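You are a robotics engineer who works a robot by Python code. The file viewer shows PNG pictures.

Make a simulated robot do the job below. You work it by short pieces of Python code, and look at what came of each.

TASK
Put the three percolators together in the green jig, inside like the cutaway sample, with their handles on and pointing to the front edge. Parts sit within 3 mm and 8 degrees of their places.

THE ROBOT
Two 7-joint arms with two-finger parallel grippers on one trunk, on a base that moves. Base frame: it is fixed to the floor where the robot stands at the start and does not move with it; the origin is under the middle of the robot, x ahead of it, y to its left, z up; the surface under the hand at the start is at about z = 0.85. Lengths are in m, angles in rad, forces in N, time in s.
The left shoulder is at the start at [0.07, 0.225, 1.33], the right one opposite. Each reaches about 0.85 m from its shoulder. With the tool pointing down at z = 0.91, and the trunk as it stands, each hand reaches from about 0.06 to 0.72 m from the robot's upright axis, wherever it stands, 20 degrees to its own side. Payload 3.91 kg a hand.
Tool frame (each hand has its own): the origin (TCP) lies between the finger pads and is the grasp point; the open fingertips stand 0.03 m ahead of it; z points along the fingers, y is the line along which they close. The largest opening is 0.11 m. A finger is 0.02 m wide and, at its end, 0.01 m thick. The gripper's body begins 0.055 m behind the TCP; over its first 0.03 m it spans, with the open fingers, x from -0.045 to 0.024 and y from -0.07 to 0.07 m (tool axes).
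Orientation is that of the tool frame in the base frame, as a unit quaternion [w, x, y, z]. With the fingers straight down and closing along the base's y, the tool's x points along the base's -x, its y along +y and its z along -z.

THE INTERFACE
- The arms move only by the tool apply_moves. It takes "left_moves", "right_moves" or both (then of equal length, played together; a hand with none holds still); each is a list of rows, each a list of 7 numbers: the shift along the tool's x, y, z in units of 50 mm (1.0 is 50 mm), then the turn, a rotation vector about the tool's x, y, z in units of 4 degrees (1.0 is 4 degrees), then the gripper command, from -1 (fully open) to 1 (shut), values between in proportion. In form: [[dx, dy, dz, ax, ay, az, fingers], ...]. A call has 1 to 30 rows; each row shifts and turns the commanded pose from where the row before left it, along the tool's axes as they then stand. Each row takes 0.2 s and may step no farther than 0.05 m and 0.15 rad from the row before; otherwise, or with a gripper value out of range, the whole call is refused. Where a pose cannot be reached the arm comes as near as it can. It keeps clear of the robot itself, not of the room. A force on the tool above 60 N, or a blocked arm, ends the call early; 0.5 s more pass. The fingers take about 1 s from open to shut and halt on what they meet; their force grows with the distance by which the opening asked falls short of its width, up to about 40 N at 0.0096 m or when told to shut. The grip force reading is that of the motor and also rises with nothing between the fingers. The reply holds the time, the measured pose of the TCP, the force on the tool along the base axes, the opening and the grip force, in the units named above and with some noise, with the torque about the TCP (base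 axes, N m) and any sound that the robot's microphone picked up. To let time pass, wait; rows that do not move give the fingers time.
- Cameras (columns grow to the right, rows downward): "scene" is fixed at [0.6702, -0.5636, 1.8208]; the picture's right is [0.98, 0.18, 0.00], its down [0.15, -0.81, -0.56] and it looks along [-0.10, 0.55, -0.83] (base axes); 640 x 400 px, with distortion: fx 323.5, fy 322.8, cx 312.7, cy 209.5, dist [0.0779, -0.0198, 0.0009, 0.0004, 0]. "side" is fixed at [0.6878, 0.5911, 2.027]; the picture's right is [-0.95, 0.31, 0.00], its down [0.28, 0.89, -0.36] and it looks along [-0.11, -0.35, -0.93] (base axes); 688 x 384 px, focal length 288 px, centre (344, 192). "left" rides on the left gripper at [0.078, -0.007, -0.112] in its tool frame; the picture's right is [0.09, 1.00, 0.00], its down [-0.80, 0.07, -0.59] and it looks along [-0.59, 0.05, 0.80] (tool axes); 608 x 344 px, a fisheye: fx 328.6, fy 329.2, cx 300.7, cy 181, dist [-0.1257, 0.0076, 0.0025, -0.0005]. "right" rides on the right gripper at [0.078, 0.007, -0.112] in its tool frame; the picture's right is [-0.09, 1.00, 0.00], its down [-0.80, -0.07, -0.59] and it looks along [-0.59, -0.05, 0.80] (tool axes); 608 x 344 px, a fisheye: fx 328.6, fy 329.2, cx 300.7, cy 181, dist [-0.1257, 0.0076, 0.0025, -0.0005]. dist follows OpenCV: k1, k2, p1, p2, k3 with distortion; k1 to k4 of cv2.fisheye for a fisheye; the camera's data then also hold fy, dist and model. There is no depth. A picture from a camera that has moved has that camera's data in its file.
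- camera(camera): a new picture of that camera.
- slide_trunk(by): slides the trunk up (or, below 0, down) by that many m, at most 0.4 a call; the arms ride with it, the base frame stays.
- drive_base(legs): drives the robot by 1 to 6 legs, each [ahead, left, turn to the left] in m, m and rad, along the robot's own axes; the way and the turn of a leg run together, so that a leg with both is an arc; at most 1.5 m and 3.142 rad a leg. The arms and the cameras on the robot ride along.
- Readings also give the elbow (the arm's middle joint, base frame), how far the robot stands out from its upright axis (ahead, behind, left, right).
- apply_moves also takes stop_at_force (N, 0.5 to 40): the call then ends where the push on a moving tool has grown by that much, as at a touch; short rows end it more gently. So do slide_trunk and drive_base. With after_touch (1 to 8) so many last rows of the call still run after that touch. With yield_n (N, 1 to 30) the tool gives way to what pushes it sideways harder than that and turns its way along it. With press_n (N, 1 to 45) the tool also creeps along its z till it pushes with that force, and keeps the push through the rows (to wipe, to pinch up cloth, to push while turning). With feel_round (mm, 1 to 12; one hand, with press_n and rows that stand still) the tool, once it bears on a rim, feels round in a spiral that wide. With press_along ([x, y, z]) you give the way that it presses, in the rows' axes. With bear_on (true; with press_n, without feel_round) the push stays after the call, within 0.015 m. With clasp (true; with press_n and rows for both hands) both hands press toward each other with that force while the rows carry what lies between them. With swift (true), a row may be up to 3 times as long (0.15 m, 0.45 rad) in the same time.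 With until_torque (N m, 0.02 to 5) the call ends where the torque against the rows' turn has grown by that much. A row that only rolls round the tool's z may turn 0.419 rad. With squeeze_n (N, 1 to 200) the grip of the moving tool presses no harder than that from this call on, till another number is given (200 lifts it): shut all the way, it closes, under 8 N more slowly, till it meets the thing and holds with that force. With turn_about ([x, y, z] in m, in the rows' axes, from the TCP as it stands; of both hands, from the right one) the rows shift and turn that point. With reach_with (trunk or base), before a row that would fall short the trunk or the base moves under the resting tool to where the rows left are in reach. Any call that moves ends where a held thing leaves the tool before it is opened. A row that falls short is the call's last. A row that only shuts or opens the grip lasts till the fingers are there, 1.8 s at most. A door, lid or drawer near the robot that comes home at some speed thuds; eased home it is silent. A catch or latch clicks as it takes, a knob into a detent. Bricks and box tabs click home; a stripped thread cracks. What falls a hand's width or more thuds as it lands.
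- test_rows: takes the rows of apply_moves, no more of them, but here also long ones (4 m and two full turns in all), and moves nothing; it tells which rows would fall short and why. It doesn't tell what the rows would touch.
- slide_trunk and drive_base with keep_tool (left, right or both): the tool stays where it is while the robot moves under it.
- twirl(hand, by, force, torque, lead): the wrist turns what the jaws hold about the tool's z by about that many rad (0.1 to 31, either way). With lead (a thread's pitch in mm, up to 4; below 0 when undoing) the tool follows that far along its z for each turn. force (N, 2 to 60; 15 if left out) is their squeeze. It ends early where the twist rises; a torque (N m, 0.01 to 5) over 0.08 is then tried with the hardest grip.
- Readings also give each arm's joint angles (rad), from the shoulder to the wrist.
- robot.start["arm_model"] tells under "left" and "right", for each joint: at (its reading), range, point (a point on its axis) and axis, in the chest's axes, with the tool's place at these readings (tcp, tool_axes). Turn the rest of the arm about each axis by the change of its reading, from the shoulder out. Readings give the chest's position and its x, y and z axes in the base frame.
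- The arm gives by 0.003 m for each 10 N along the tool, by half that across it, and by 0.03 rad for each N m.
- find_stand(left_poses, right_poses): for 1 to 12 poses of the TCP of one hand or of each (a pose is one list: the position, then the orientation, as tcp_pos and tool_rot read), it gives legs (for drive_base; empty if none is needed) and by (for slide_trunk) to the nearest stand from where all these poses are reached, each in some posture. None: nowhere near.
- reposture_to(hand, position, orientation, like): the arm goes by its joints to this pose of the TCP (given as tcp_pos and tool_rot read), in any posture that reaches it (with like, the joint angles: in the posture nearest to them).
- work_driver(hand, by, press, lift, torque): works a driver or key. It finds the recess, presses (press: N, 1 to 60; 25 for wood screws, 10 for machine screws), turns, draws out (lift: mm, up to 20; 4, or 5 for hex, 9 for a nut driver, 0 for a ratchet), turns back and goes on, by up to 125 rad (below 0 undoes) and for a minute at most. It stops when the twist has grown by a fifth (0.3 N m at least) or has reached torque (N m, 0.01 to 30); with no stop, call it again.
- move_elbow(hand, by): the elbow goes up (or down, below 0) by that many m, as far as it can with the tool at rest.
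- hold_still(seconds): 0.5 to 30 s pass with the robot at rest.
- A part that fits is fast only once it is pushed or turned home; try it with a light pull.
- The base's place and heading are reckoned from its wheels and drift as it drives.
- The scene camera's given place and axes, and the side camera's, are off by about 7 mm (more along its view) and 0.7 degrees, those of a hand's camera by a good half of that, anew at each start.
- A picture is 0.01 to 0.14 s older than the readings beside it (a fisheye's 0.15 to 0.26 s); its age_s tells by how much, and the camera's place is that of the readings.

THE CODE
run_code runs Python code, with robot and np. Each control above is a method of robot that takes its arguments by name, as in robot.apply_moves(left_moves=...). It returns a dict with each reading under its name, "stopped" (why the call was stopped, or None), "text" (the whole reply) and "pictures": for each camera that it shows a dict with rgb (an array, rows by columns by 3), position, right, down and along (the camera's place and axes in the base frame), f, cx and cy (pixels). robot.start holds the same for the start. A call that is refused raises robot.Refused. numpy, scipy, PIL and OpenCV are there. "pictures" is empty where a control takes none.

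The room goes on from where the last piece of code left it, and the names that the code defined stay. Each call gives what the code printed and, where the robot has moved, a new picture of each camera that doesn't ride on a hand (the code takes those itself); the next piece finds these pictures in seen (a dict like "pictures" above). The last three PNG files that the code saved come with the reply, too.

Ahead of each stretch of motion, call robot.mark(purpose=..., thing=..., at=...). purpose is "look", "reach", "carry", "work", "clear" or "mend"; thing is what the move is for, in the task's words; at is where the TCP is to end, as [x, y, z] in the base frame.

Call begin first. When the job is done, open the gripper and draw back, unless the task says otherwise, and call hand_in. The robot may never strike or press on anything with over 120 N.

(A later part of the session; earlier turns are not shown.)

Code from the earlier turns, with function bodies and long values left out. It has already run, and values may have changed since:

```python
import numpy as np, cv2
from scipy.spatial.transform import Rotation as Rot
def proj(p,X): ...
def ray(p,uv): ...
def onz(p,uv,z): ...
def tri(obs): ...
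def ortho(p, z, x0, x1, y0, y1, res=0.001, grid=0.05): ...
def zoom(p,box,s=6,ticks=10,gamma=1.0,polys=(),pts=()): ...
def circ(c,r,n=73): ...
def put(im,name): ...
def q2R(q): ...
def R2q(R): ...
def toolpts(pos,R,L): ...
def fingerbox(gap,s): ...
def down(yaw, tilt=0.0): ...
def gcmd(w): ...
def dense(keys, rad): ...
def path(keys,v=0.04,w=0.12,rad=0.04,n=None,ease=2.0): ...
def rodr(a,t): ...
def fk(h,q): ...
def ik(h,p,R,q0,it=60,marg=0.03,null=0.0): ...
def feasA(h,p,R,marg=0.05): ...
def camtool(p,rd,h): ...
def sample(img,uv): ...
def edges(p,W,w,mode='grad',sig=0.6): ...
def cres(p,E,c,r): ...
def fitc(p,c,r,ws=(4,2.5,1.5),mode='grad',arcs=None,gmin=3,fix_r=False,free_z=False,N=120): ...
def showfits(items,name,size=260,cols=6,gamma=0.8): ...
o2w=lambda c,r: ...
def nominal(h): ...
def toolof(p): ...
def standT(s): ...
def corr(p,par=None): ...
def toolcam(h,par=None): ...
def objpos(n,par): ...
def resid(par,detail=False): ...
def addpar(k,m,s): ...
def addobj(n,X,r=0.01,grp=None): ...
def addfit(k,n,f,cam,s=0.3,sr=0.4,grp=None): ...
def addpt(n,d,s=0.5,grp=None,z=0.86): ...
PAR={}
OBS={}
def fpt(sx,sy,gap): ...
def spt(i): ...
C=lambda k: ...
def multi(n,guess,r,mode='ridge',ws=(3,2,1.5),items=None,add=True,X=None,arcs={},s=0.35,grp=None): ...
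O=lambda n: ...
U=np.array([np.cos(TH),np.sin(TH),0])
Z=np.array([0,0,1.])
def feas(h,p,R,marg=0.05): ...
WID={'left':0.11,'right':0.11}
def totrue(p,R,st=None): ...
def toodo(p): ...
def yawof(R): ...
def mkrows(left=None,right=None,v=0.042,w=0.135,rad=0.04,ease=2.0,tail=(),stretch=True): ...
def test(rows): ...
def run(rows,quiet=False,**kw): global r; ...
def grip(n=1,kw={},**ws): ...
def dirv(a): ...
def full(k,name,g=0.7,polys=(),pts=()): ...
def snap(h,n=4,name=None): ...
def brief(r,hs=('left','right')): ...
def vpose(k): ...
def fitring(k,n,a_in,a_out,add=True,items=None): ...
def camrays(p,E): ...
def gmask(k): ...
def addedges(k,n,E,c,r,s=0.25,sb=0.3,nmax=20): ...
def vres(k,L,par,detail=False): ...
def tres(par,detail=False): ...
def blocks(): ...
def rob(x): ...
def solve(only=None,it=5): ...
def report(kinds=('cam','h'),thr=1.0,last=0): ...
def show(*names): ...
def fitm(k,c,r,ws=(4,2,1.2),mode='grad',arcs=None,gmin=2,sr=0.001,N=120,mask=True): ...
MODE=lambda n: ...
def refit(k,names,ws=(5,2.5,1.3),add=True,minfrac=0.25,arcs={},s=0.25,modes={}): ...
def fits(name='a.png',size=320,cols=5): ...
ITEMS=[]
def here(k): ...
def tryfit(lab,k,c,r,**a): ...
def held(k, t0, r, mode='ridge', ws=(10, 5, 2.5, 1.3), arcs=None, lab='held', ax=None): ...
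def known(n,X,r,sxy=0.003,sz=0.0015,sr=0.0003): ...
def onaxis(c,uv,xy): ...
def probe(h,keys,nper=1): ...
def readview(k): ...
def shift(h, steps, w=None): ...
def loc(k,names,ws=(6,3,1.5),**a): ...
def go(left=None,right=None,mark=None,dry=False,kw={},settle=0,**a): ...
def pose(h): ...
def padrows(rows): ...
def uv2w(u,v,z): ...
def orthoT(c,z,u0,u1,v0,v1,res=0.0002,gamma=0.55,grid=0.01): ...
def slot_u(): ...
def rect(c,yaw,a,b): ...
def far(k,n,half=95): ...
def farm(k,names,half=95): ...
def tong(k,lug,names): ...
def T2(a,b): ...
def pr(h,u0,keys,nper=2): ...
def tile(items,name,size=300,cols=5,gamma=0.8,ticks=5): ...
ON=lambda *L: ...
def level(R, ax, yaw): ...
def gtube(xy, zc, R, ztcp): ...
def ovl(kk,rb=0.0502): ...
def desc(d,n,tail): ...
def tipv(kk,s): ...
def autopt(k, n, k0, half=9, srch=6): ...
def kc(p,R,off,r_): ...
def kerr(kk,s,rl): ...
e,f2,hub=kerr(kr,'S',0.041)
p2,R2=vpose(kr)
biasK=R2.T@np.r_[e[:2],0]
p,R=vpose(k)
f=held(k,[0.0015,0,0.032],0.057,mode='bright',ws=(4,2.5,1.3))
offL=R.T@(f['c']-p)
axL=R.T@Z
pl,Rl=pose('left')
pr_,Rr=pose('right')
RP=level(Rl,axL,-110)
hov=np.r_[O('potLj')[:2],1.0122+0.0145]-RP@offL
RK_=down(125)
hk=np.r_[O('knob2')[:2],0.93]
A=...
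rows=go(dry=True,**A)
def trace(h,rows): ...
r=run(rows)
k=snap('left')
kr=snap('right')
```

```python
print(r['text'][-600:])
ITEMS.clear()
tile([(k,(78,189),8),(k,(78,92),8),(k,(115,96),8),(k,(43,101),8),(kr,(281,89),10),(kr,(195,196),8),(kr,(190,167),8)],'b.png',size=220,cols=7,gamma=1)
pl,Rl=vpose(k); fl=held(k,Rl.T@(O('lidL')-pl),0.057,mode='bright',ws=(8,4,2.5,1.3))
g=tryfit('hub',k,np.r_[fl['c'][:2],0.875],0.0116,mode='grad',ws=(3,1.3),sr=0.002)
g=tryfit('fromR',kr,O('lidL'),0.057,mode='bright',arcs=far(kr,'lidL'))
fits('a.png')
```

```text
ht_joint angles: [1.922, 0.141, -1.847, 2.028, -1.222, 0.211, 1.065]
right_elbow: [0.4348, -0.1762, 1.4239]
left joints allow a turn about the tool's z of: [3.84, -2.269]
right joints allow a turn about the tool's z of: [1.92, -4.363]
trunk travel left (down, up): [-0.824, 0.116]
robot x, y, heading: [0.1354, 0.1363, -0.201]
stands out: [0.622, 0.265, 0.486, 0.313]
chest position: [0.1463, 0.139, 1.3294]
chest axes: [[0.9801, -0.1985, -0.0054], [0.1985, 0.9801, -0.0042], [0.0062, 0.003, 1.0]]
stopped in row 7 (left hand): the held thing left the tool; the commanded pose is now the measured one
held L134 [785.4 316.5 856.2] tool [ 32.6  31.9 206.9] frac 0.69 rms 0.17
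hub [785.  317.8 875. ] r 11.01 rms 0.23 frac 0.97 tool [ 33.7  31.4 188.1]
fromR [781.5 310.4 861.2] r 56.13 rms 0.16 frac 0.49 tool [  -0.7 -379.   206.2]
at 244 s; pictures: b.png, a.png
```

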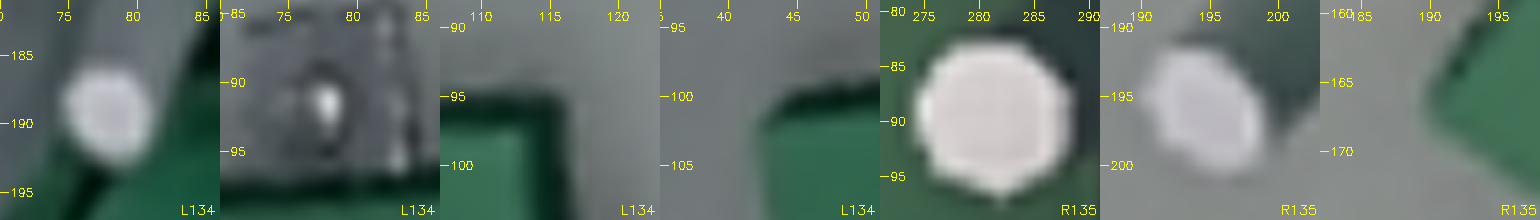

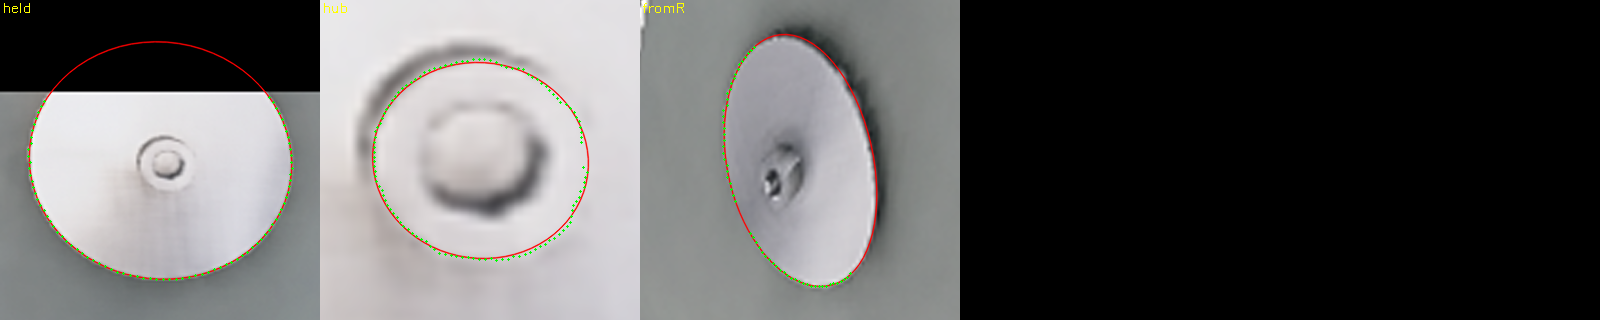

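```python
k=snap('left'); ITEMS.clear(); pl,Rl=vpose(k); fl=held(k,Rl.T@(O('lidL')-pl),0.057,mode='bright',ws=(8,4,2.5,1.3))
WID['left']=0.0; WID['right']=0.036
hl=np.array([0.7805,0.3105,0.92]); RL=down(-100)
r=go(left=[(hl+0.05*Z,RL,0.035),(hl,RL,0.035)],right=[(hk+np.array([-0.005,0.02,0.13]),RK_,0.036),(hk,RK_,0.036)],
     rad={'left':[0.04],'right':[0.06]},settle=2,mark=('mend','large lid','left'))
k=snap('left'); kr=snap('right'); ITEMS.clear()
pl,Rl=vpose(k); fl=held(k,Rl.T@(O('lidL')-pl),0.057,mode='bright',ws=(8,4,2.5,1.3))
full(k,'a.png',1.0,polys=[circ(fl['c'],0.057)])
full(kr,'b.png',0.6,pts=[O(n) for n in ['knob2','knob3','holA','holB']])
```

```text
held L136 [785.4 316.5 856.2] tool [ 32.6  31.9 206.9] frac 0.69 rms 0.16
rows 15 every row is in reach
t 248.3 stopped None
  left [0.7802 0.3081 0.9216] yaw -100.0 z [ 0.004  0.001 -1.   ] F [0.7, 0.0, -1.2] M [-0.01, -0.05, 0.0] gap 0.035 0.0 q [1.55, 0.55, -2.12, 1.02, -1.06, 0.26, 0.58]
  right [ 0.5104 -0.2645  0.9279] yaw 124.9 z [ 0.005  0.009 -1.   ] F [0.6, -0.4, 0.7] M [-0.04, -0.02, 0.01] gap 0.0365 0.0 q [1.66, 1.03, -2.16, 1.75, -1.04, -0.04, -0.11]
held L137 [781.6 309.5 860.9] tool [ 1.5  0.9 60.7] frac 0.76 rms 0.16
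at 248 s; pictures: scene, side, a.png, b.png
```

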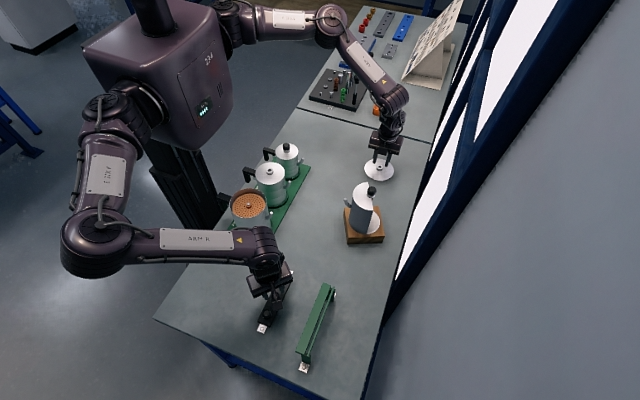

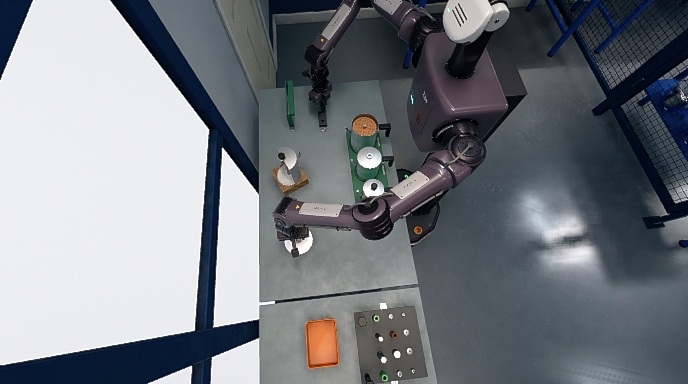

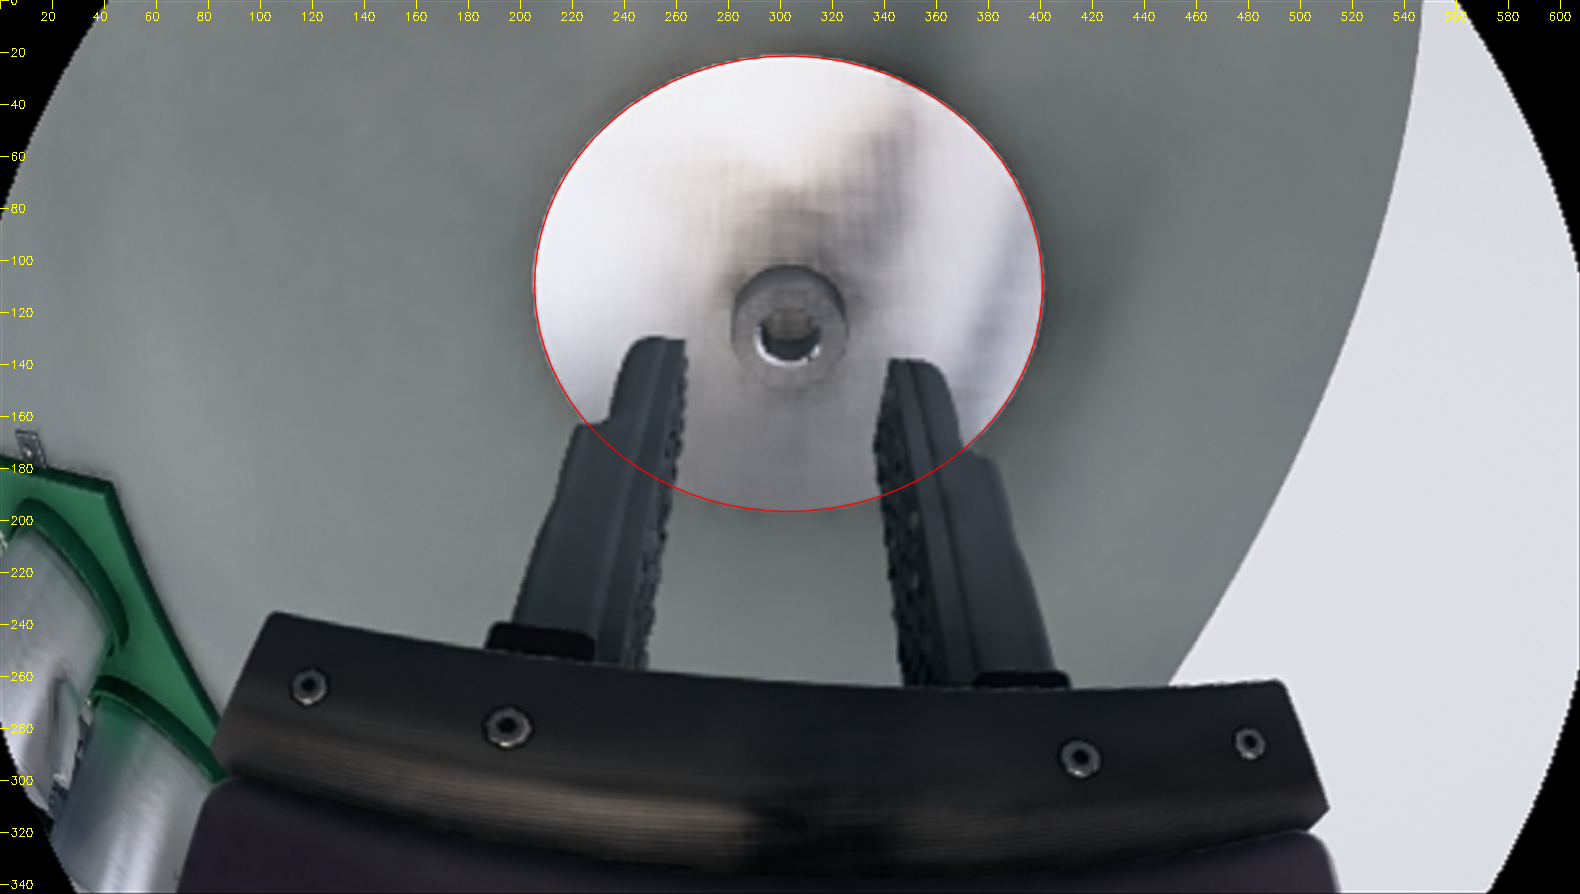

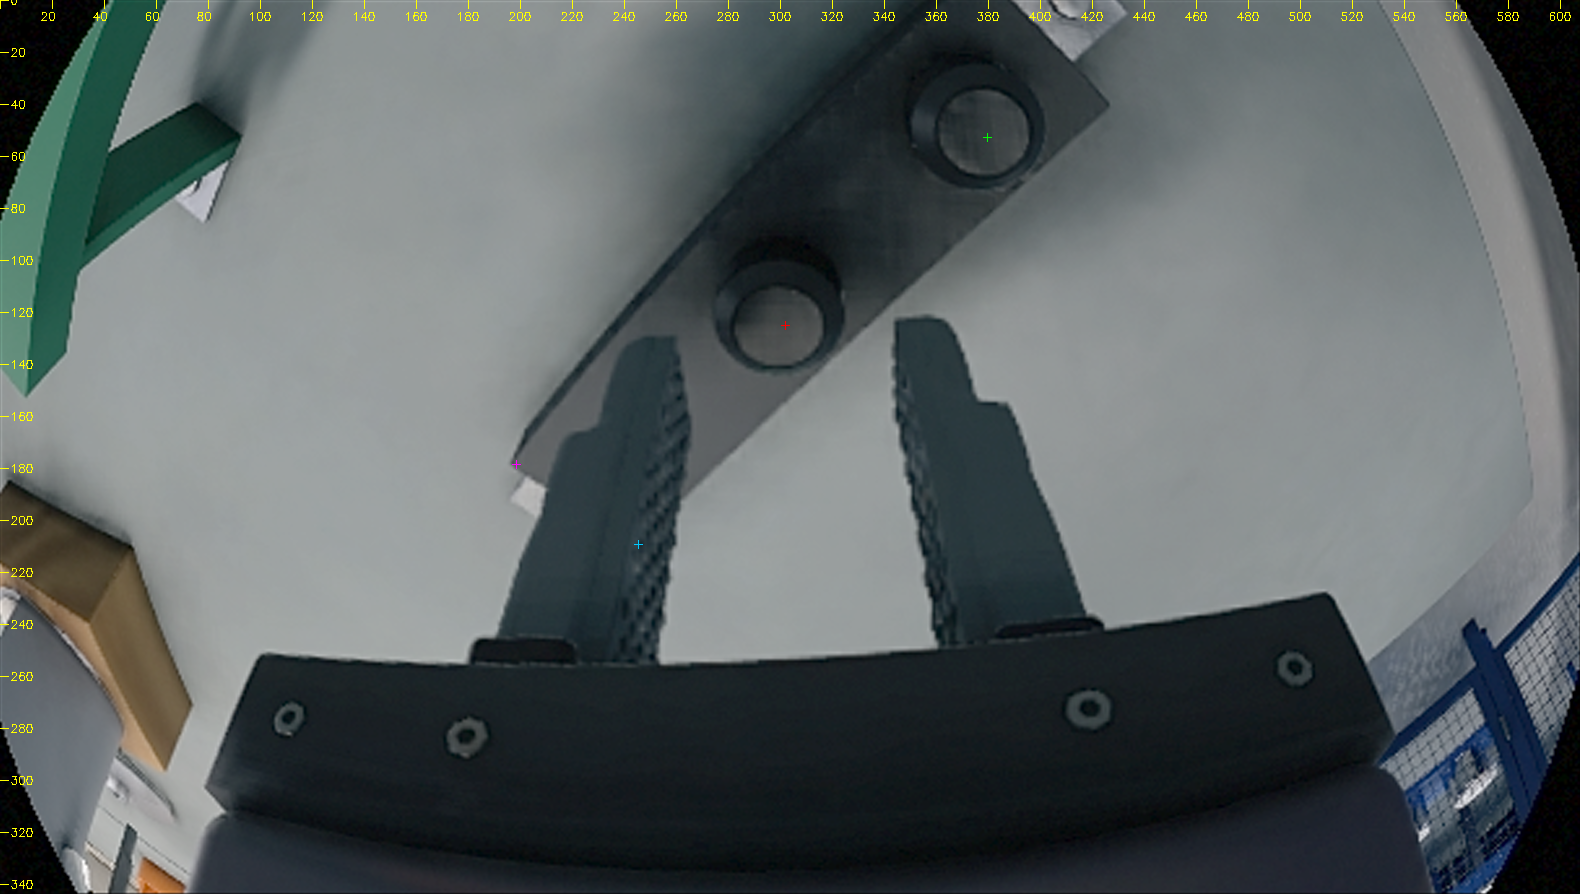

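```python
p2,R2=vpose(kr); ITEMS.clear()
g2=tryfit('k2',kr,onz(C(kr),np.array([299.3,125.8]),0.8832),0.00845,mode='bright',ws=(2,1.2),sr=0.002)
g3=tryfit('k3',kr,onz(C(kr),np.array([378.2,50.5]),0.8832),0.00845,mode='bright',ws=(2,1.2),sr=0.002)
addpt('knob2',{kr:proj(C(kr),g2['c'])},0.3); addpt('knob3',{kr:proj(C(kr),g3['c'])},0.3); addpt('rackNL',{kr:(10.0,152.7)},0.8); addpt('holB',{kr:(196.3,177.8)},0.8)
solve(only=ON(('view',kr),('obj','knob3'))); print(PAR['view',kr]*1000); show('knob2','knob3'); addpt('holC',{kr:(427.0,39.8)},0.5,z=0.8677); kK2=kr
p2,R2=vpose(kr); dR=np.r_[O('knob2')[:2],0.8963]-p2; dL=fl['c']+0.0335*Z-pl; print(dR,dL)
rowsR=shift('right',desc(dR,7,[0*Z]*5),0.036)
rowsL=shift('left',desc(dL,7,[-0.0012*Z]*4+[0.0003*Z]),0.031)
r=run({'left':rowsL,'right':rowsR},stop_at_force=2.5,after_touch=1)
k=snap('left'); kr=snap('right'); ITEMS.clear()
pl,Rl=vpose(k); fl=held(k,[0,0,0.031],0.057,mode='bright',ws=(5,2.5,1.3))
put(np.hstack([zoom(C(k),(240,110,365,200),6,10,1.0),zoom(C(kr),(240,110,365,200),6,10,0.5)]),'a.png')
```

```text
k2 [ 512.2 -263.6  883.2] r 8.6 rms 0.22 frac 0.91 tool [ 0.5 -1.6 44.7]
k3 [ 500.8 -318.7  883.2] r 8.52 rms 0.15 frac 1.0 tool [39.1 39.4 44.2]
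chi2 126.1 n 448 par 10
[-1.28601915  0.17248328 -1.45529238  0.27500289 -0.11099293 -0.72724393]
knob2 [ 511.2 -264.4  882.8   10. ] +- [ 0.3  0.2  0.6 50. ]
knob3 [ 500.  -318.6  883.6   10. ] +- [ 0.3  0.2  0.5 50. ]
[ 0.00214161 -0.00004668 -0.03015399] [ 0.00134783  0.00138538 -0.02716778]
t 251.2 stopped stopped in row 12 (left hand): the force on the tool changed by as much as was asked; the commanded pose now lies on the row's line, as far along as the tool got
  left [0.7818 0.3101 0.8922] yaw -100.1 z [ 0.     0.003 -1.   ] F [-0.2, -0.5, 0.0] M [0.0, -0.01, -0.02] gap 0.031 0.1 q [1.47, 0.5, -2.13, 0.92, -1.02, 0.27, 0.55]
  right [ 0.5121 -0.2645  0.8971] yaw 124.9 z [ 0.005  0.009 -1.   ] F [0.4, 0.5, -0.7] M [-0.01, -0.03, 0.05] gap 0.0365 0.1 q [1.58, 0.98, -2.16, 1.69, -0.98, -0.06, -0.12]
  > stopped in row 12 (left hand): the force on the tool changed by as much as was asked; the commanded pose now lies on the row's line, as far along as the tool got
held L139 [780.8 308.7 861.8] tool [-1.7 -0.8 30.4] frac 0.73 rms 0.19
at 251 s; pictures: scene, side, a.png
```

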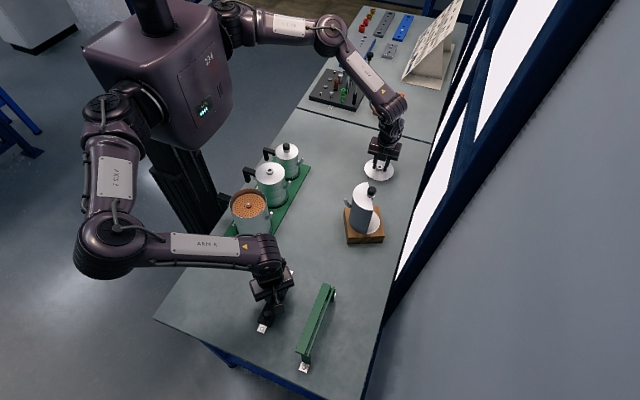

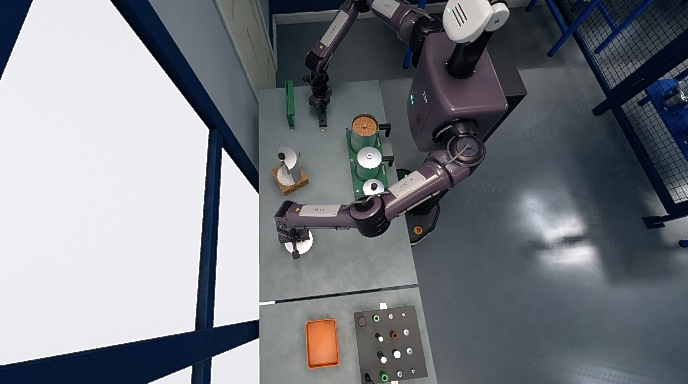

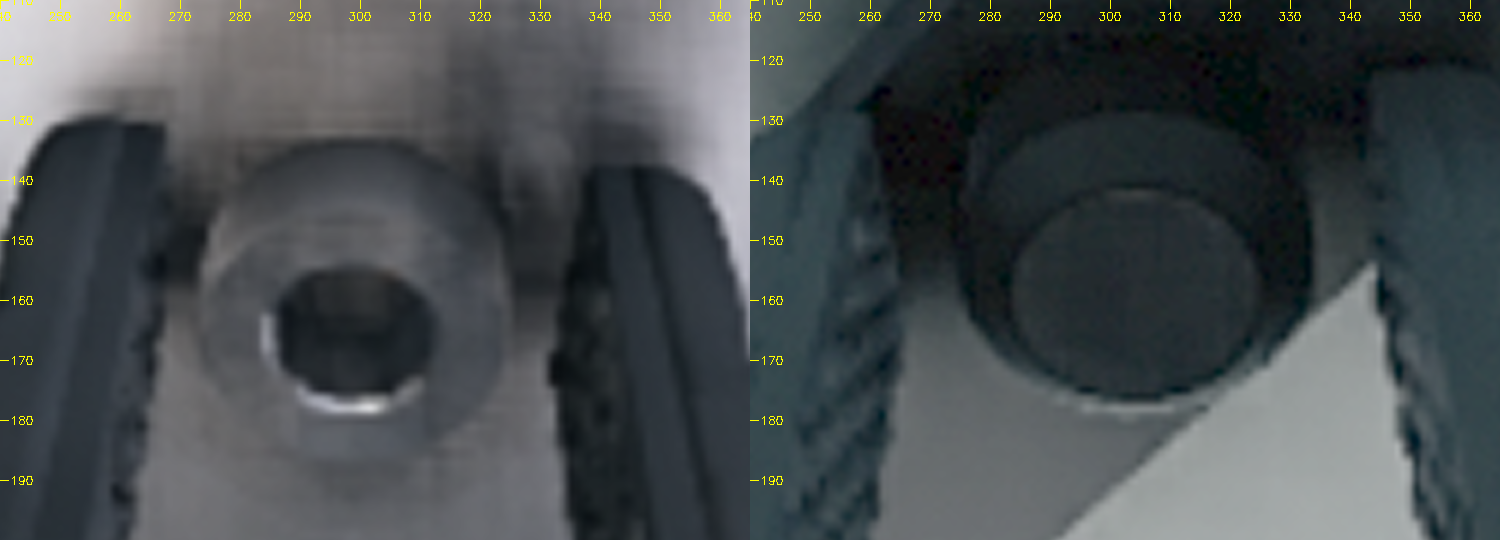

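```python
r=run({'left':shift('left',[0*Z,0*Z,0*Z],0.0),'right':shift('right',[0*Z]*3,0.0)})
k=snap('left'); kr=snap('right'); ITEMS.clear(); p,R=vpose(k)
f=held(k,[-0.0017,0,0.0304],0.057,mode='bright',ws=(4,2.5,1.3)); offL=R.T@(f['c']-p); axL=R.T@Z; kg=k; kK=kr
robot.mark(purpose='carry',thing='large lid',at=[float(x) for x in toodo(hov-0.013*Z)])
r=run({'left':shift('left',[0.002*Z,0.005*Z,0.007*Z,0.006*Z])})
k=snap('left'); f=held(k,offL,0.057,mode='bright',ws=(6,2.5,1.3))
tile([(kr,(399,73),32),(kr,(303,155),36),(kr,proj(C(kr),O('holC')),10)],'a.png',size=500,cols=3,gamma=0.45)
```

```text
t 252.4 stopped None
  left [0.7813 0.3102 0.8923] yaw -100.1 z [-0.     0.003 -1.   ] F [-0.4, 0.4, 0.1] M [-0.01, 0.1, 0.01] gap 0.0226 39.9 q [1.48, 0.5, -2.13, 0.92, -1.02, 0.27, 0.55]
  right [ 0.512  -0.2642  0.8973] yaw 124.9 z [ 0.005  0.01  -1.   ] F [0.5, -0.1, 0.4] M [-0.04, 0.0, 0.02] gap 0.0243 39.8 q [1.58, 0.98, -2.16, 1.69, -0.98, -0.06, -0.12]
held L141 [781.  308.8 861.7] tool [-1.4  0.  30.6] frac 0.74 rms 0.16
t 253.6 stopped None
  left [0.7817 0.3087 0.9116] yaw -100.1 z [-0.     0.002 -1.   ] F [-0.6, -0.8, -0.7] M [-0.01, -0.02, -0.01] gap 0.0226 39.9 q [1.52, 0.52, -2.11, 0.97, -1.06, 0.26, 0.56]
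held L143 [781.4 307.4 881.1] tool [-1.4  0.  30.6] frac 0.67 rms 0.15
at 254 s; pictures: scene, side, a.png
```

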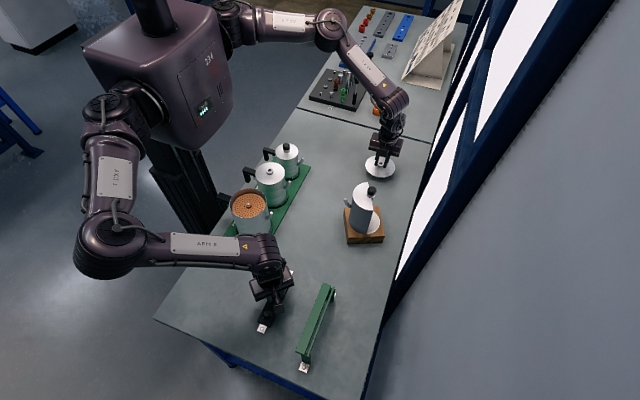

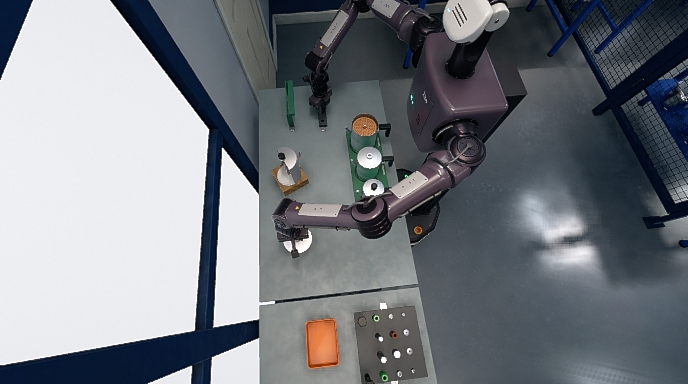

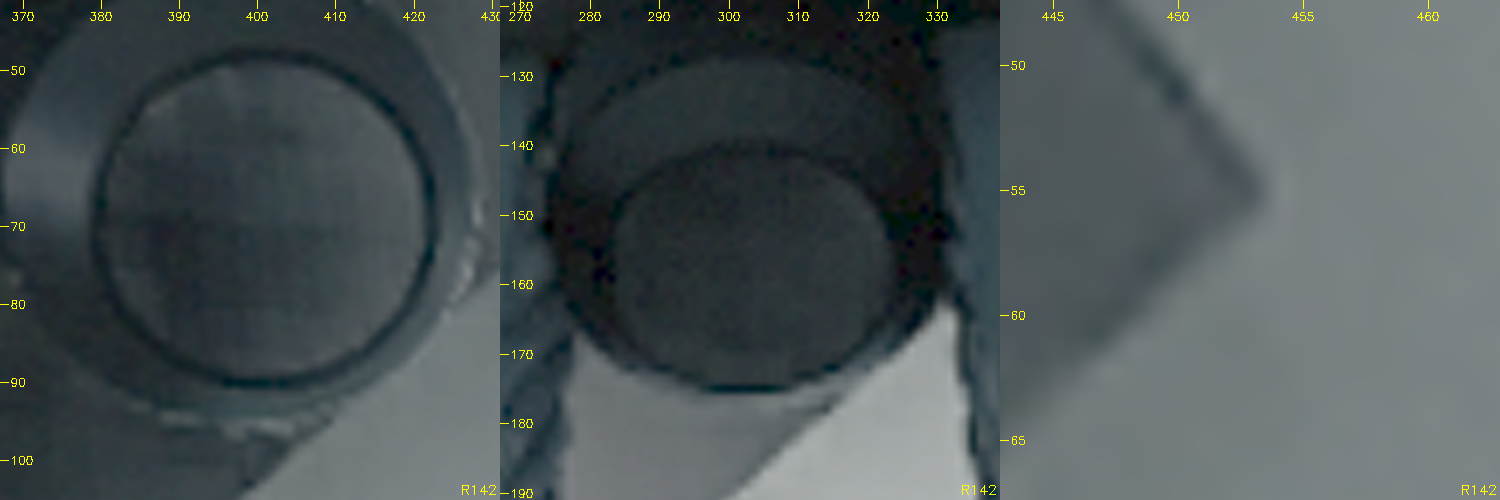

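```python
addpt('knob3',{kr:(400.8,68.8)},0.3); addpt('holC',{kr:(453.8,55.2)},0.6)
solve(only=ON(('view',kr)))
p2,R2=vpose(kr); X=onz(C(kr),np.array([302.8,157.8]),0.8832); offK=R2.T@(X-p2); axK=R2.T@Z
print(offK*1000,axK); offKb=offK-0.0155*axK
pl,Rl=pose('left'); pr_,Rr=pose('right')
RP=level(Rl,axL,-110); hov=np.r_[O('potLj')[:2],1.0122+0.0145]-RP@offL
A=dict(left=[(uv2w(0.56,0.33,0.935),Rl,0.0),(uv2w(0.54,0.13,1.075),RP),(hov+0.02*Z,RP),(hov,RP)],
     right=[(pr_+0.08*Z,Rr,0.0),(uv2w(0.54,-0.15,1.04),level(Rr,axK,125))],
     rad={'left':[0.08,0.07,0.018],'right':[0.04]},settle=2,v=0.036,ease=3)
rows=go(dry=True,**A)
print(np.round(np.linalg.norm(trace('left',rows['left'])-trace('right',rows['right']),axis=1),2))
r=run(rows)
k=snap('left'); kr=snap('right')
full(k,'a.png',0.8,polys=[circ(O(n),PAR['obj',n][3]) for n in ['potLj']]+[circ(O('potMj')+0.0017*Z,0.049)],pts=[O(n) for n in ['spM','spL','jigBR','jigFR','holA','holB','rackNL']])
```

```text
chi2 7.3 n 4 par 6
[ 0.40373151  0.15587543 14.38965952] [-0.00605986 -0.01031384 -0.99992845]
rows 23 every row is in reach
[0.63 0.61 0.59 0.56 0.54 0.51 0.48 0.46 0.43 0.4  0.37 0.35 0.32 0.3  0.28 0.26 0.25 0.25 0.25 0.25 0.25 0.25 0.25]
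t 259.1 stopped None
  left [ 0.38   -0.0369  1.0558] yaw -109.9 z [ 0.003  0.008 -1.   ] F [0.0, 0.6, -0.9] M [-0.02, -0.02, 0.0] gap 0.0226 39.8 q [1.92, -0.22, -1.81, 1.87, -1.17, 0.23, 1.95]
  right [ 0.4982 -0.2562  1.0405] yaw 124.9 z [ 0.007  0.011 -1.   ] F [-0.4, -0.1, -0.1] M [-0.03, -0.01, -0.02] gap 0.0243 40.0 q [1.89, 1.13, -2.05, 1.95, -1.34, 0.06, -0.02]
at 259 s; pictures: scene, side, a.png
```

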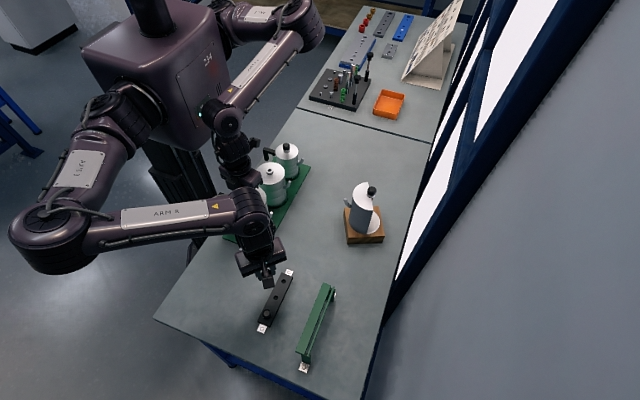

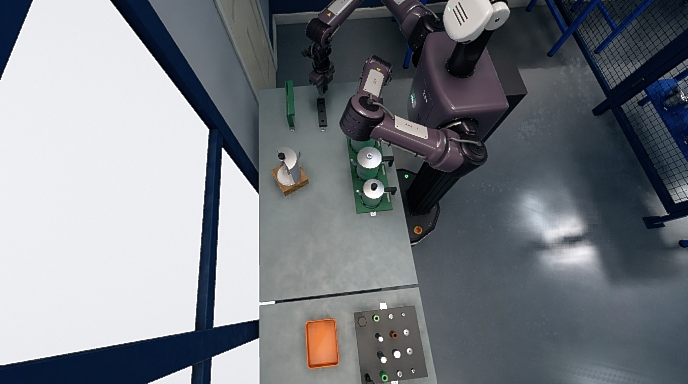

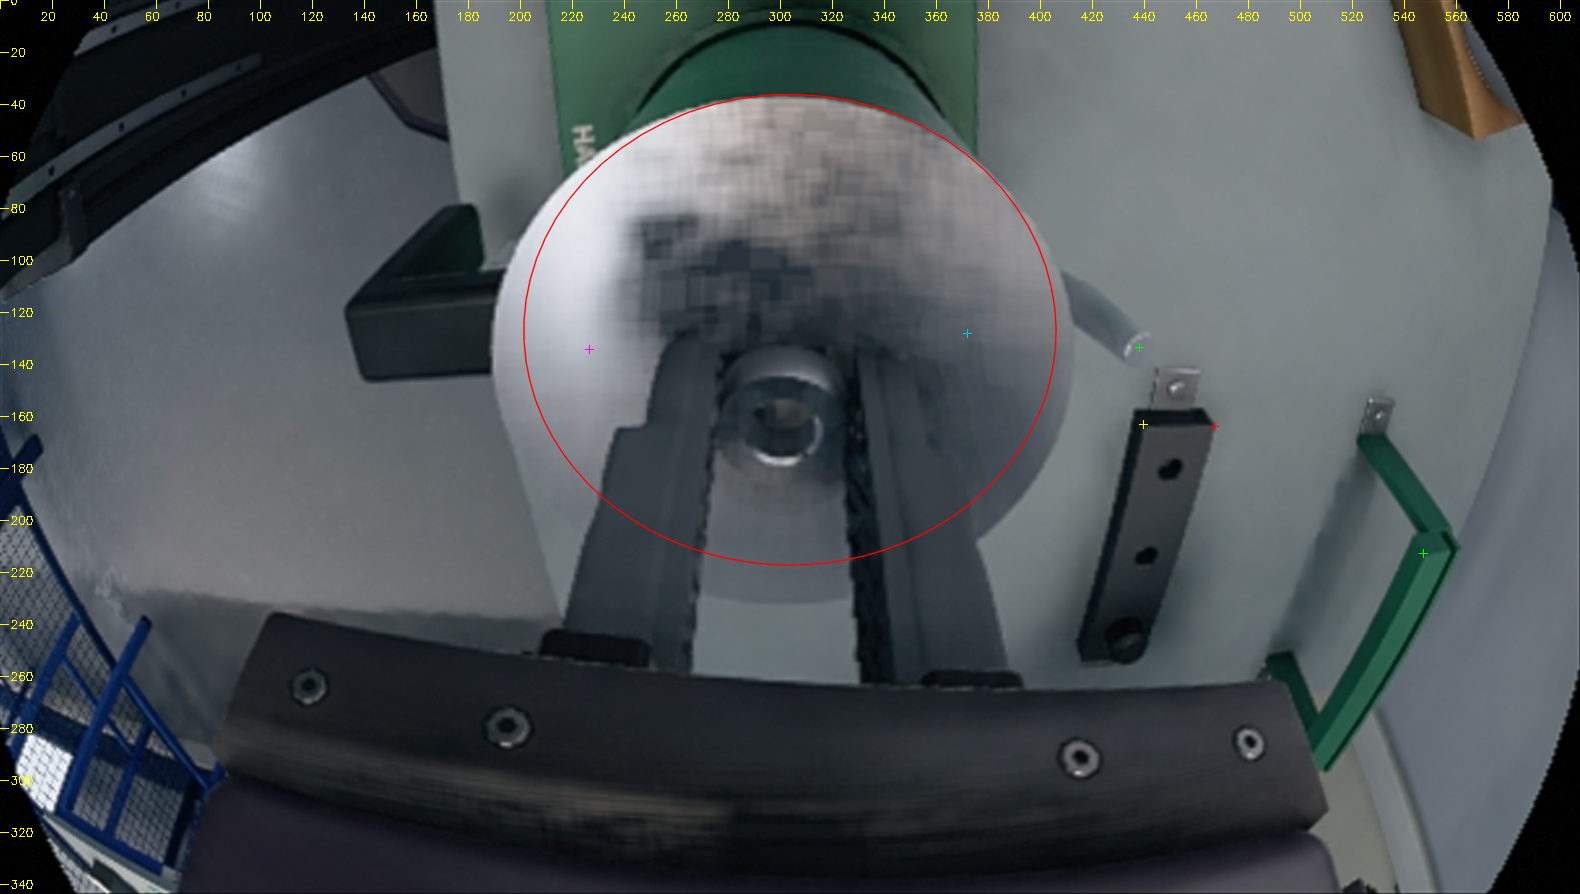

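```python
tile([(k,(438,134),12),(k,(439,163),8),(k,(466,164),8),(k,(548,211),10),(k,(434,247),12)],'a.png',size=320,cols=5,gamma=0.7)
ITEMS.clear(); f=held(k,offL,0.057,mode='grad',ws=(3,1.3))
# the pot's foot, where it meets the ring, as seen in an earlier located picture
for kk in ['L87','L88']:
    for z in (0.870,0.874):
        g=tryfit('foot',kk,np.r_[O('potLj')[:2],z],0.058,mode='valley',ws=(6,3,1.3),sr=0.004,arcs=[(25,145)])
fits('b.png')
```

```text
held L144 [ 379.5  -38.1 1025. ] tool [-1.6 -0.1 30.8] frac 0.68 rms 0.22
foot [380.7 -39.1 870. ] r 57.3 rms 0.23 frac 0.3 tool [  1.6   0.8 190.2]
foot [380.7 -38.1 874. ] r 56.63 rms 0.25 frac 0.31 tool [  2.6   0.8 186.2]
foot [380.6 -38.9 870. ] r 57.27 rms 0.33 frac 0.31 tool [  1.7  -1.7 178.5]
foot [380.6 -37.6 874. ] r 56.31 rms 0.3 frac 0.3 tool [  3.   -1.9 174.5]
at 259 s; pictures: a.png, b.png
```

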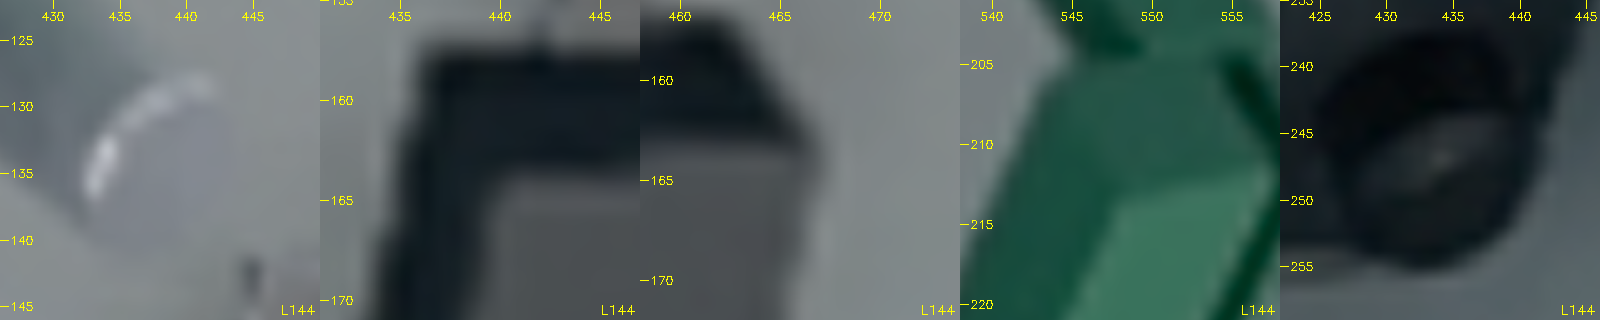

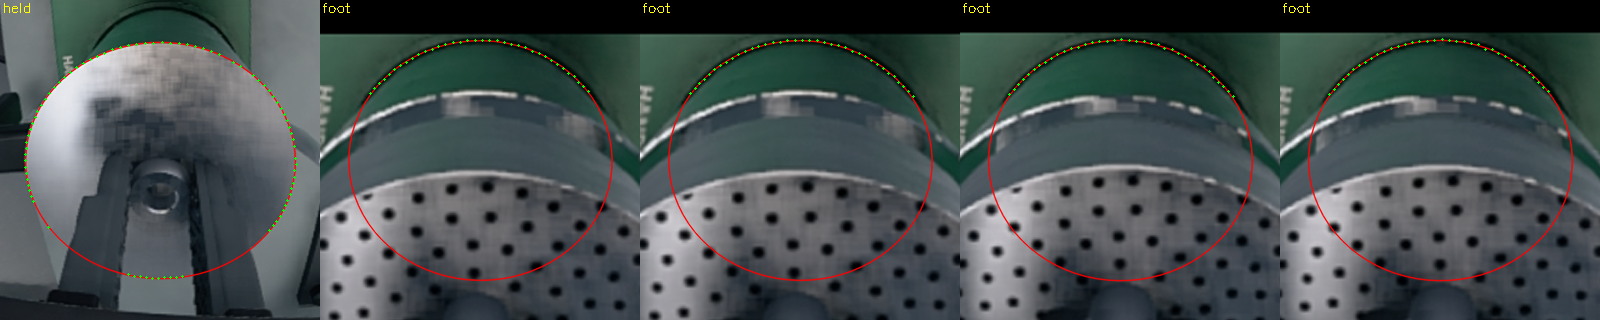

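```python
known('footL',[0.38065,-0.0390,0.870],0.0573)
addpt('spL',{k:(437.9,134.2)},0.5); addpt('holA',{k:(439.7,163.8)},0.8); addpt('holB',{k:(466.8,163.3)},0.8); addpt('rackNL',{k:(547.7,213.6)},0.8)
solve(only=ON(('view',k))); ITEMS.clear()
p,R=loc(k,['footL'],arcs={'footL':[(15,125)]},modes={'footL':'valley'},minfrac=0.1,ws=(4,2.5,1.3))
print([l for l in vres(k,[(n,o) for (kk,n),o in OBS.items() if kk==k],PAR,True)])
offL=np.array([-0.0015,0,0.0307])
eL=p+R@offL-O('potLj'); print('lid - pot',eL*1000,R@axL); kL=k
if np.linalg.norm(eL[:2])<0.003:
    r=run({'left':shift('left',[np.r_[-0.8*eL[:2],-0.001],-0.002*Z,0*Z,0*Z])})
    k=snap('left'); ITEMS.clear()
    for n in ['spL','holA','holB','rackNL']: autopt(k,n,kL,half=8)
    p,R=loc(k,['footL'],arcs={'footL':[(15,125)]},modes={'footL':'valley'},minfrac=0.1,ws=(4,2.5,1.3))
    eL=p+R@offL-O('potLj'); print('lid - pot',eL*1000)
    if np.linalg.norm(eL[:2])<0.0014:
        r=run({'left':shift('left',[np.r_[-0.5*eL[:2],-0.0015]]+[-0.002*Z]*6)},stop_at_force=4)
        k=snap('left'); ITEMS.clear()
        for n in ['spL','holA','holB','rackNL']: autopt(k,n,kL,half=8)
        p,R=loc(k,['footL'],arcs={'footL':[(15,125)]},modes={'footL':'valley'},minfrac=0.1,ws=(4,2.5,1.3))
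        eL=p+R@offL-O('potLj'); print('lid - pot',eL*1000)
full(k,'a.png',0.8,polys=[circ(O('potLj'),0.0556)])
```

```text
chi2 3.1 n 8 par 6
   L144 footL [ 0.3806 -0.04    0.87  ] d [-0.1 -1. ] r 0.058 0.28 0.31
chi2 13.5 n 28 par 6
  view L144 [ 0.1  0.5  0.  -0.7 -0.4  0.3]
[('L144', 'spL', array([0.26, 0.09])), ('L144', 'holA', array([-0.07, -0.07])), ('L144', 'holB', array([0.04, 1.07])), ('L144', 'rackNL', array([-0.55, -0.62])), ('L144', 'footL', array([0.08, 0.87]))]
lid - pot [-1.16761991  1.66256637 12.8199985 ] [-0.00187369 -0.00563351  0.99998238]
t 260.0 stopped None
  left [ 0.3813 -0.038   1.052 ] yaw -109.9 z [ 0.003  0.008 -1.   ] F [0.5, 0.4, -0.8] M [0.0, -0.02, 0.01] gap 0.0226 39.6 q [1.91, -0.23, -1.82, 1.86, -1.17, 0.23, 1.94]
   spL [438.  136.2] q 0.89
   holA [439.8 165. ] q 1.0
   holB [467.3 164.6] q 1.0
   rackNL [548.5 215. ] q 0.99
   L146 footL [ 0.3806 -0.0399  0.87  ] d [-0.1 -0.9] r 0.0575 0.27 0.29
chi2 12.4 n 28 par 6
  view L146 [ 0.2  0.5 -0.  -0.4 -0.6  0.6]
lid - pot [0.15750471 0.51786544 8.95071832]
t 261.8 stopped stopped in row 6 (left hand): the force on the tool changed by as much as was asked; the commanded pose now lies on the row's line, as far along as the tool got
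  left [ 0.3815 -0.0389  1.0451] yaw -109.9 z [ 0.     0.005 -1.   ] F [-0.8, -1.7, -0.9] M [-0.02, 0.03, 0.02] gap 0.0226 40.0 q [1.9, -0.23, -1.84, 1.85, -1.16, 0.21, 1.94]
  > stopped in row 6 (left hand): the force on the tool changed by as much as was asked; the commanded pose now lies on the row's line, as far along as the tool got
   spL [441.7 142. ] q 0.88
   holA [441.4 168.1] q 0.99
   holB [469.  167.9] q 0.99
   rackNL [550.5 218.9] q 0.99
   L147 footL [ 0.38  -0.041  0.87 ] d [-0.7 -2. ] r 0.0574 0.2 0.3
chi2 11.2 n 28 par 6
  view L147 [ 0.5  1.1 -0.2 -1.4  0.3  0.1]
lid - pot [0.73201137 0.32225549 1.85201517]
at 262 s; pictures: scene, side, a.png
```

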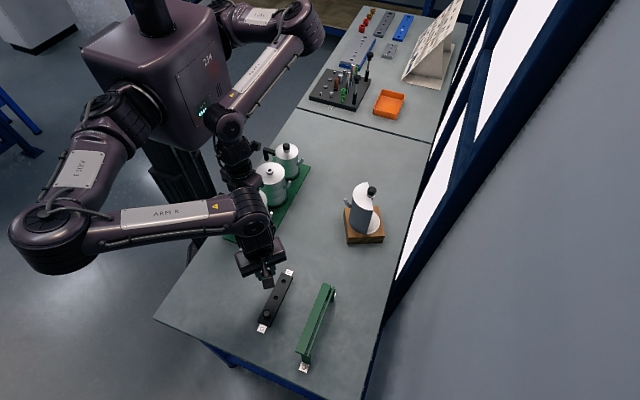

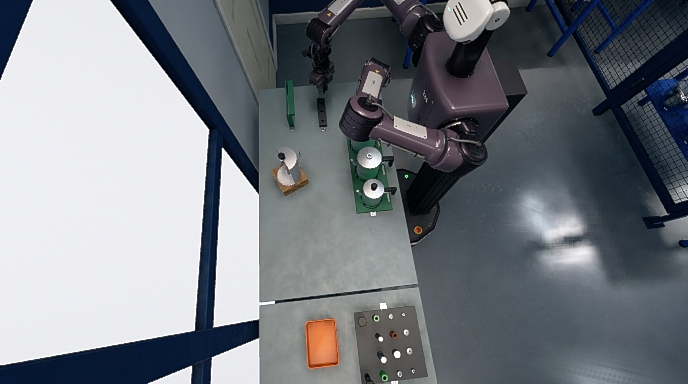

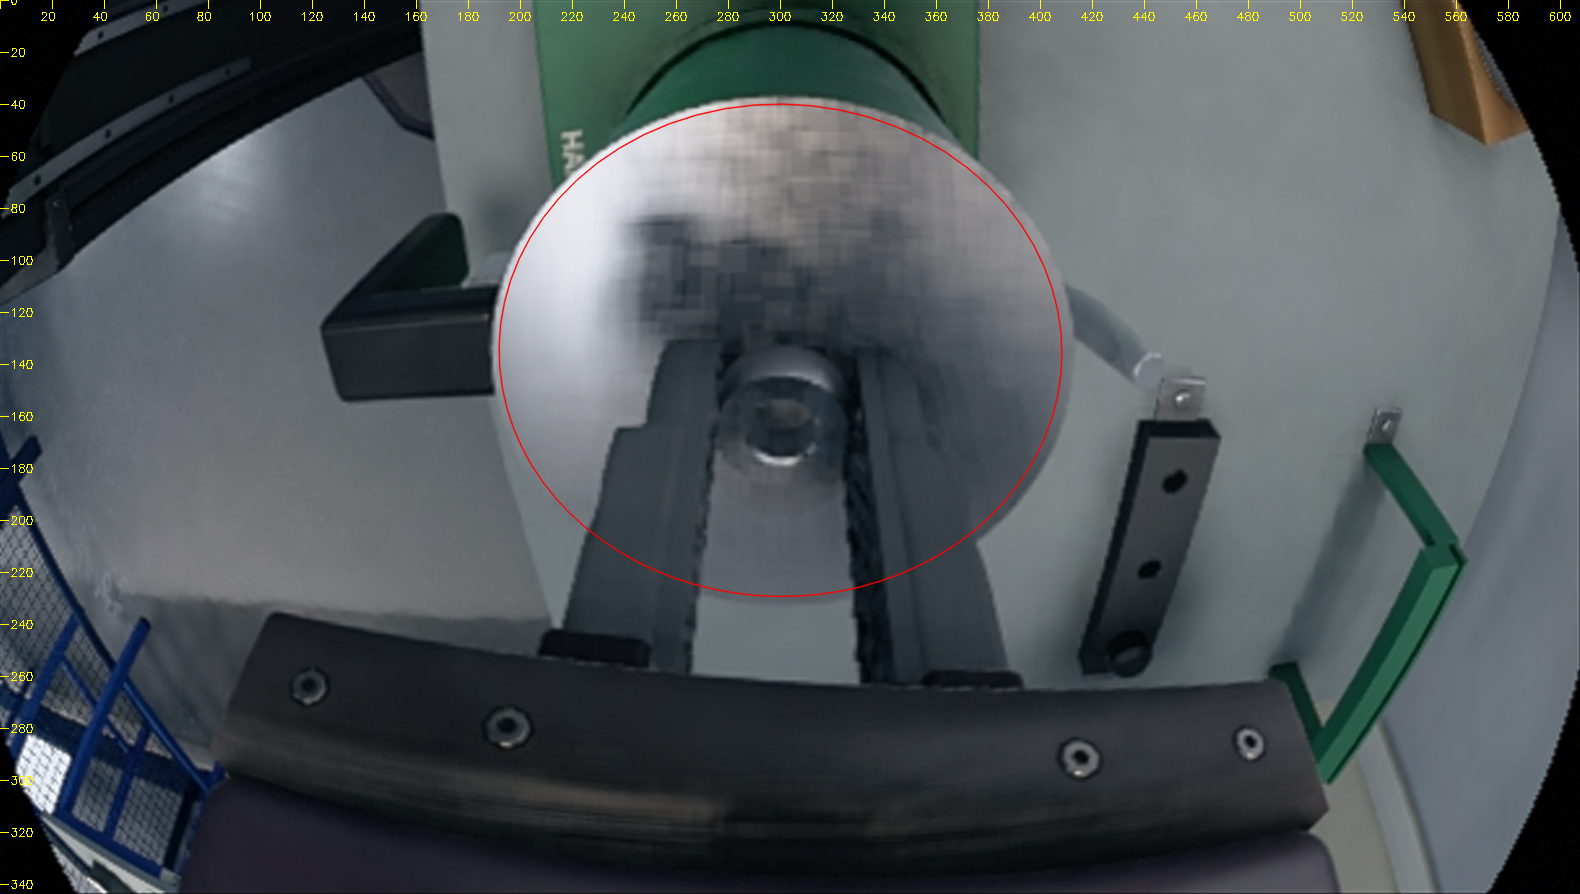

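```python
pl,Rl=pose('left'); pr_,Rr=pose('right')
robot.mark(purpose='clear',thing='large lid',at=[float(x) for x in toodo(pl+0.04*Z)])
grip(left=0.035)
offK=np.array([0.0004,0.0002,0.0144]); offKb=offK-0.0155*axK
RP=level(Rr,axK,125); hubM=np.r_[O('potMj')[:2],0.9922+0.0017+0.0141]
hov=hubM+0.018*Z-RP@offKb
A=dict(left=[(pl+0.04*Z,Rl,0.035),(uv2w(0.47,0.25,1.10),Rl),(uv2w(0.54,0.50,1.08),down(-130),0.05)],
     right=[(uv2w(0.49,-0.02,1.075),RP,0.0),(uv2w(0.46,0.14,1.075),RP),(hov+0.02*Z,RP),(hov,RP)],
     rad={'left':[0.02,0.1],'right':[0.07,0.06,0.018]},settle=2,stretch=False)
rows,K=mkrows(A['left'],A['right'],rad=A['rad'],stretch=False)
rl=path(K['left'],0.042,0.135,A['rad']['left']); rr=path(K['right'],0.04,0.135,A['rad']['right']); wait=4
rr=[[0]*6+[1.0]]*wait+rr+[[0]*6+[1.0]]*2; rl=rl+[[0]*6+[rl[-1][6]]]*(len(rr)-len(rl)); rows={'left':rl,'right':rr}
print(len(rl),len(rr),test(rows)); print(np.round(np.linalg.norm(trace('left',rl)-trace('right',rr),axis=1),2))
```

```text
t 262.6 stopped None
  left [ 0.3812 -0.0386  1.0449] yaw -109.9 z [ 0.001  0.008 -1.   ] F [-0.6, -0.2, -0.3] M [-0.01, 0.0, 0.02] gap 0.0344 0.1 q [1.9, -0.23, -1.84, 1.85, -1.16, 0.21, 1.94]
19 19 every row is in reach
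[0.25 0.25 0.28 0.3  0.32 0.32 0.32 0.32 0.32 0.33 0.33 0.33 0.34 0.35 0.36 0.35 0.36 0.36 0.36]
at 263 s; pictures: scene, side
```

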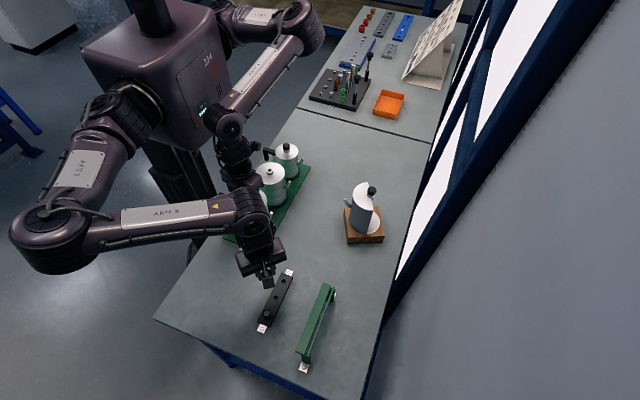

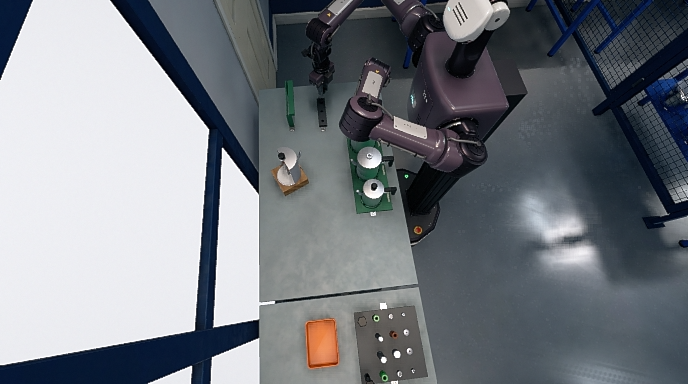

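```python
robot.mark(purpose='carry',thing='second knob',at=[float(x) for x in toodo(hov-0.018*Z)])
r=run(rows)
kr=snap('right'); k=snap('left'); ITEMS.clear()
e,f2,hub=kerr(kr,'M',0.049); p2,R2=vpose(kr); print('tool',R2.T@e*1000,R2@axK)
put(zoom(C(kr),(262,85,345,190),8,5,0.55,polys=[circ(hub,0.0116),circ(hub,0.0062),kc(p2,R2,offK,0.00845),kc(p2,R2,offKb,0.0125),kc(p2,R2,offK-0.004*axK,0.0126)]),'b.png')
full(k,'a.png',0.8)
```

```text
t 267.5 stopped None
  left [0.6294 0.3795 1.0792] yaw -130.1 z [ 0.005 -0.006 -1.   ] F [0.3, -0.4, -0.2] M [0.0, 0.01, 0.0] gap 0.0493 0.2 q [2.22, 1.13, -2.32, 1.95, -1.33, 0.18, 0.24]
  right [0.409  0.1025 1.0539] yaw 124.9 z [ 0.005  0.008 -1.   ] F [0.3, -0.3, 0.0] M [0.0, -0.05, -0.02] gap 0.0243 40.1 q [1.88, 0.1, -1.83, 2.19, -1.21, 0.11, 1.26]
held R148 [410.5 101.3 993.3] tool [ 2.1 -0.1 60.6] frac 0.73 rms 0.22
knob underside - hub [-1.4  0.8 16.6]
tool [ -1.50808663   0.55900841 -16.59885507] [0.00045854 0.00300286 0.99999539]
at 267 s; pictures: scene, side, b.png, a.png
```

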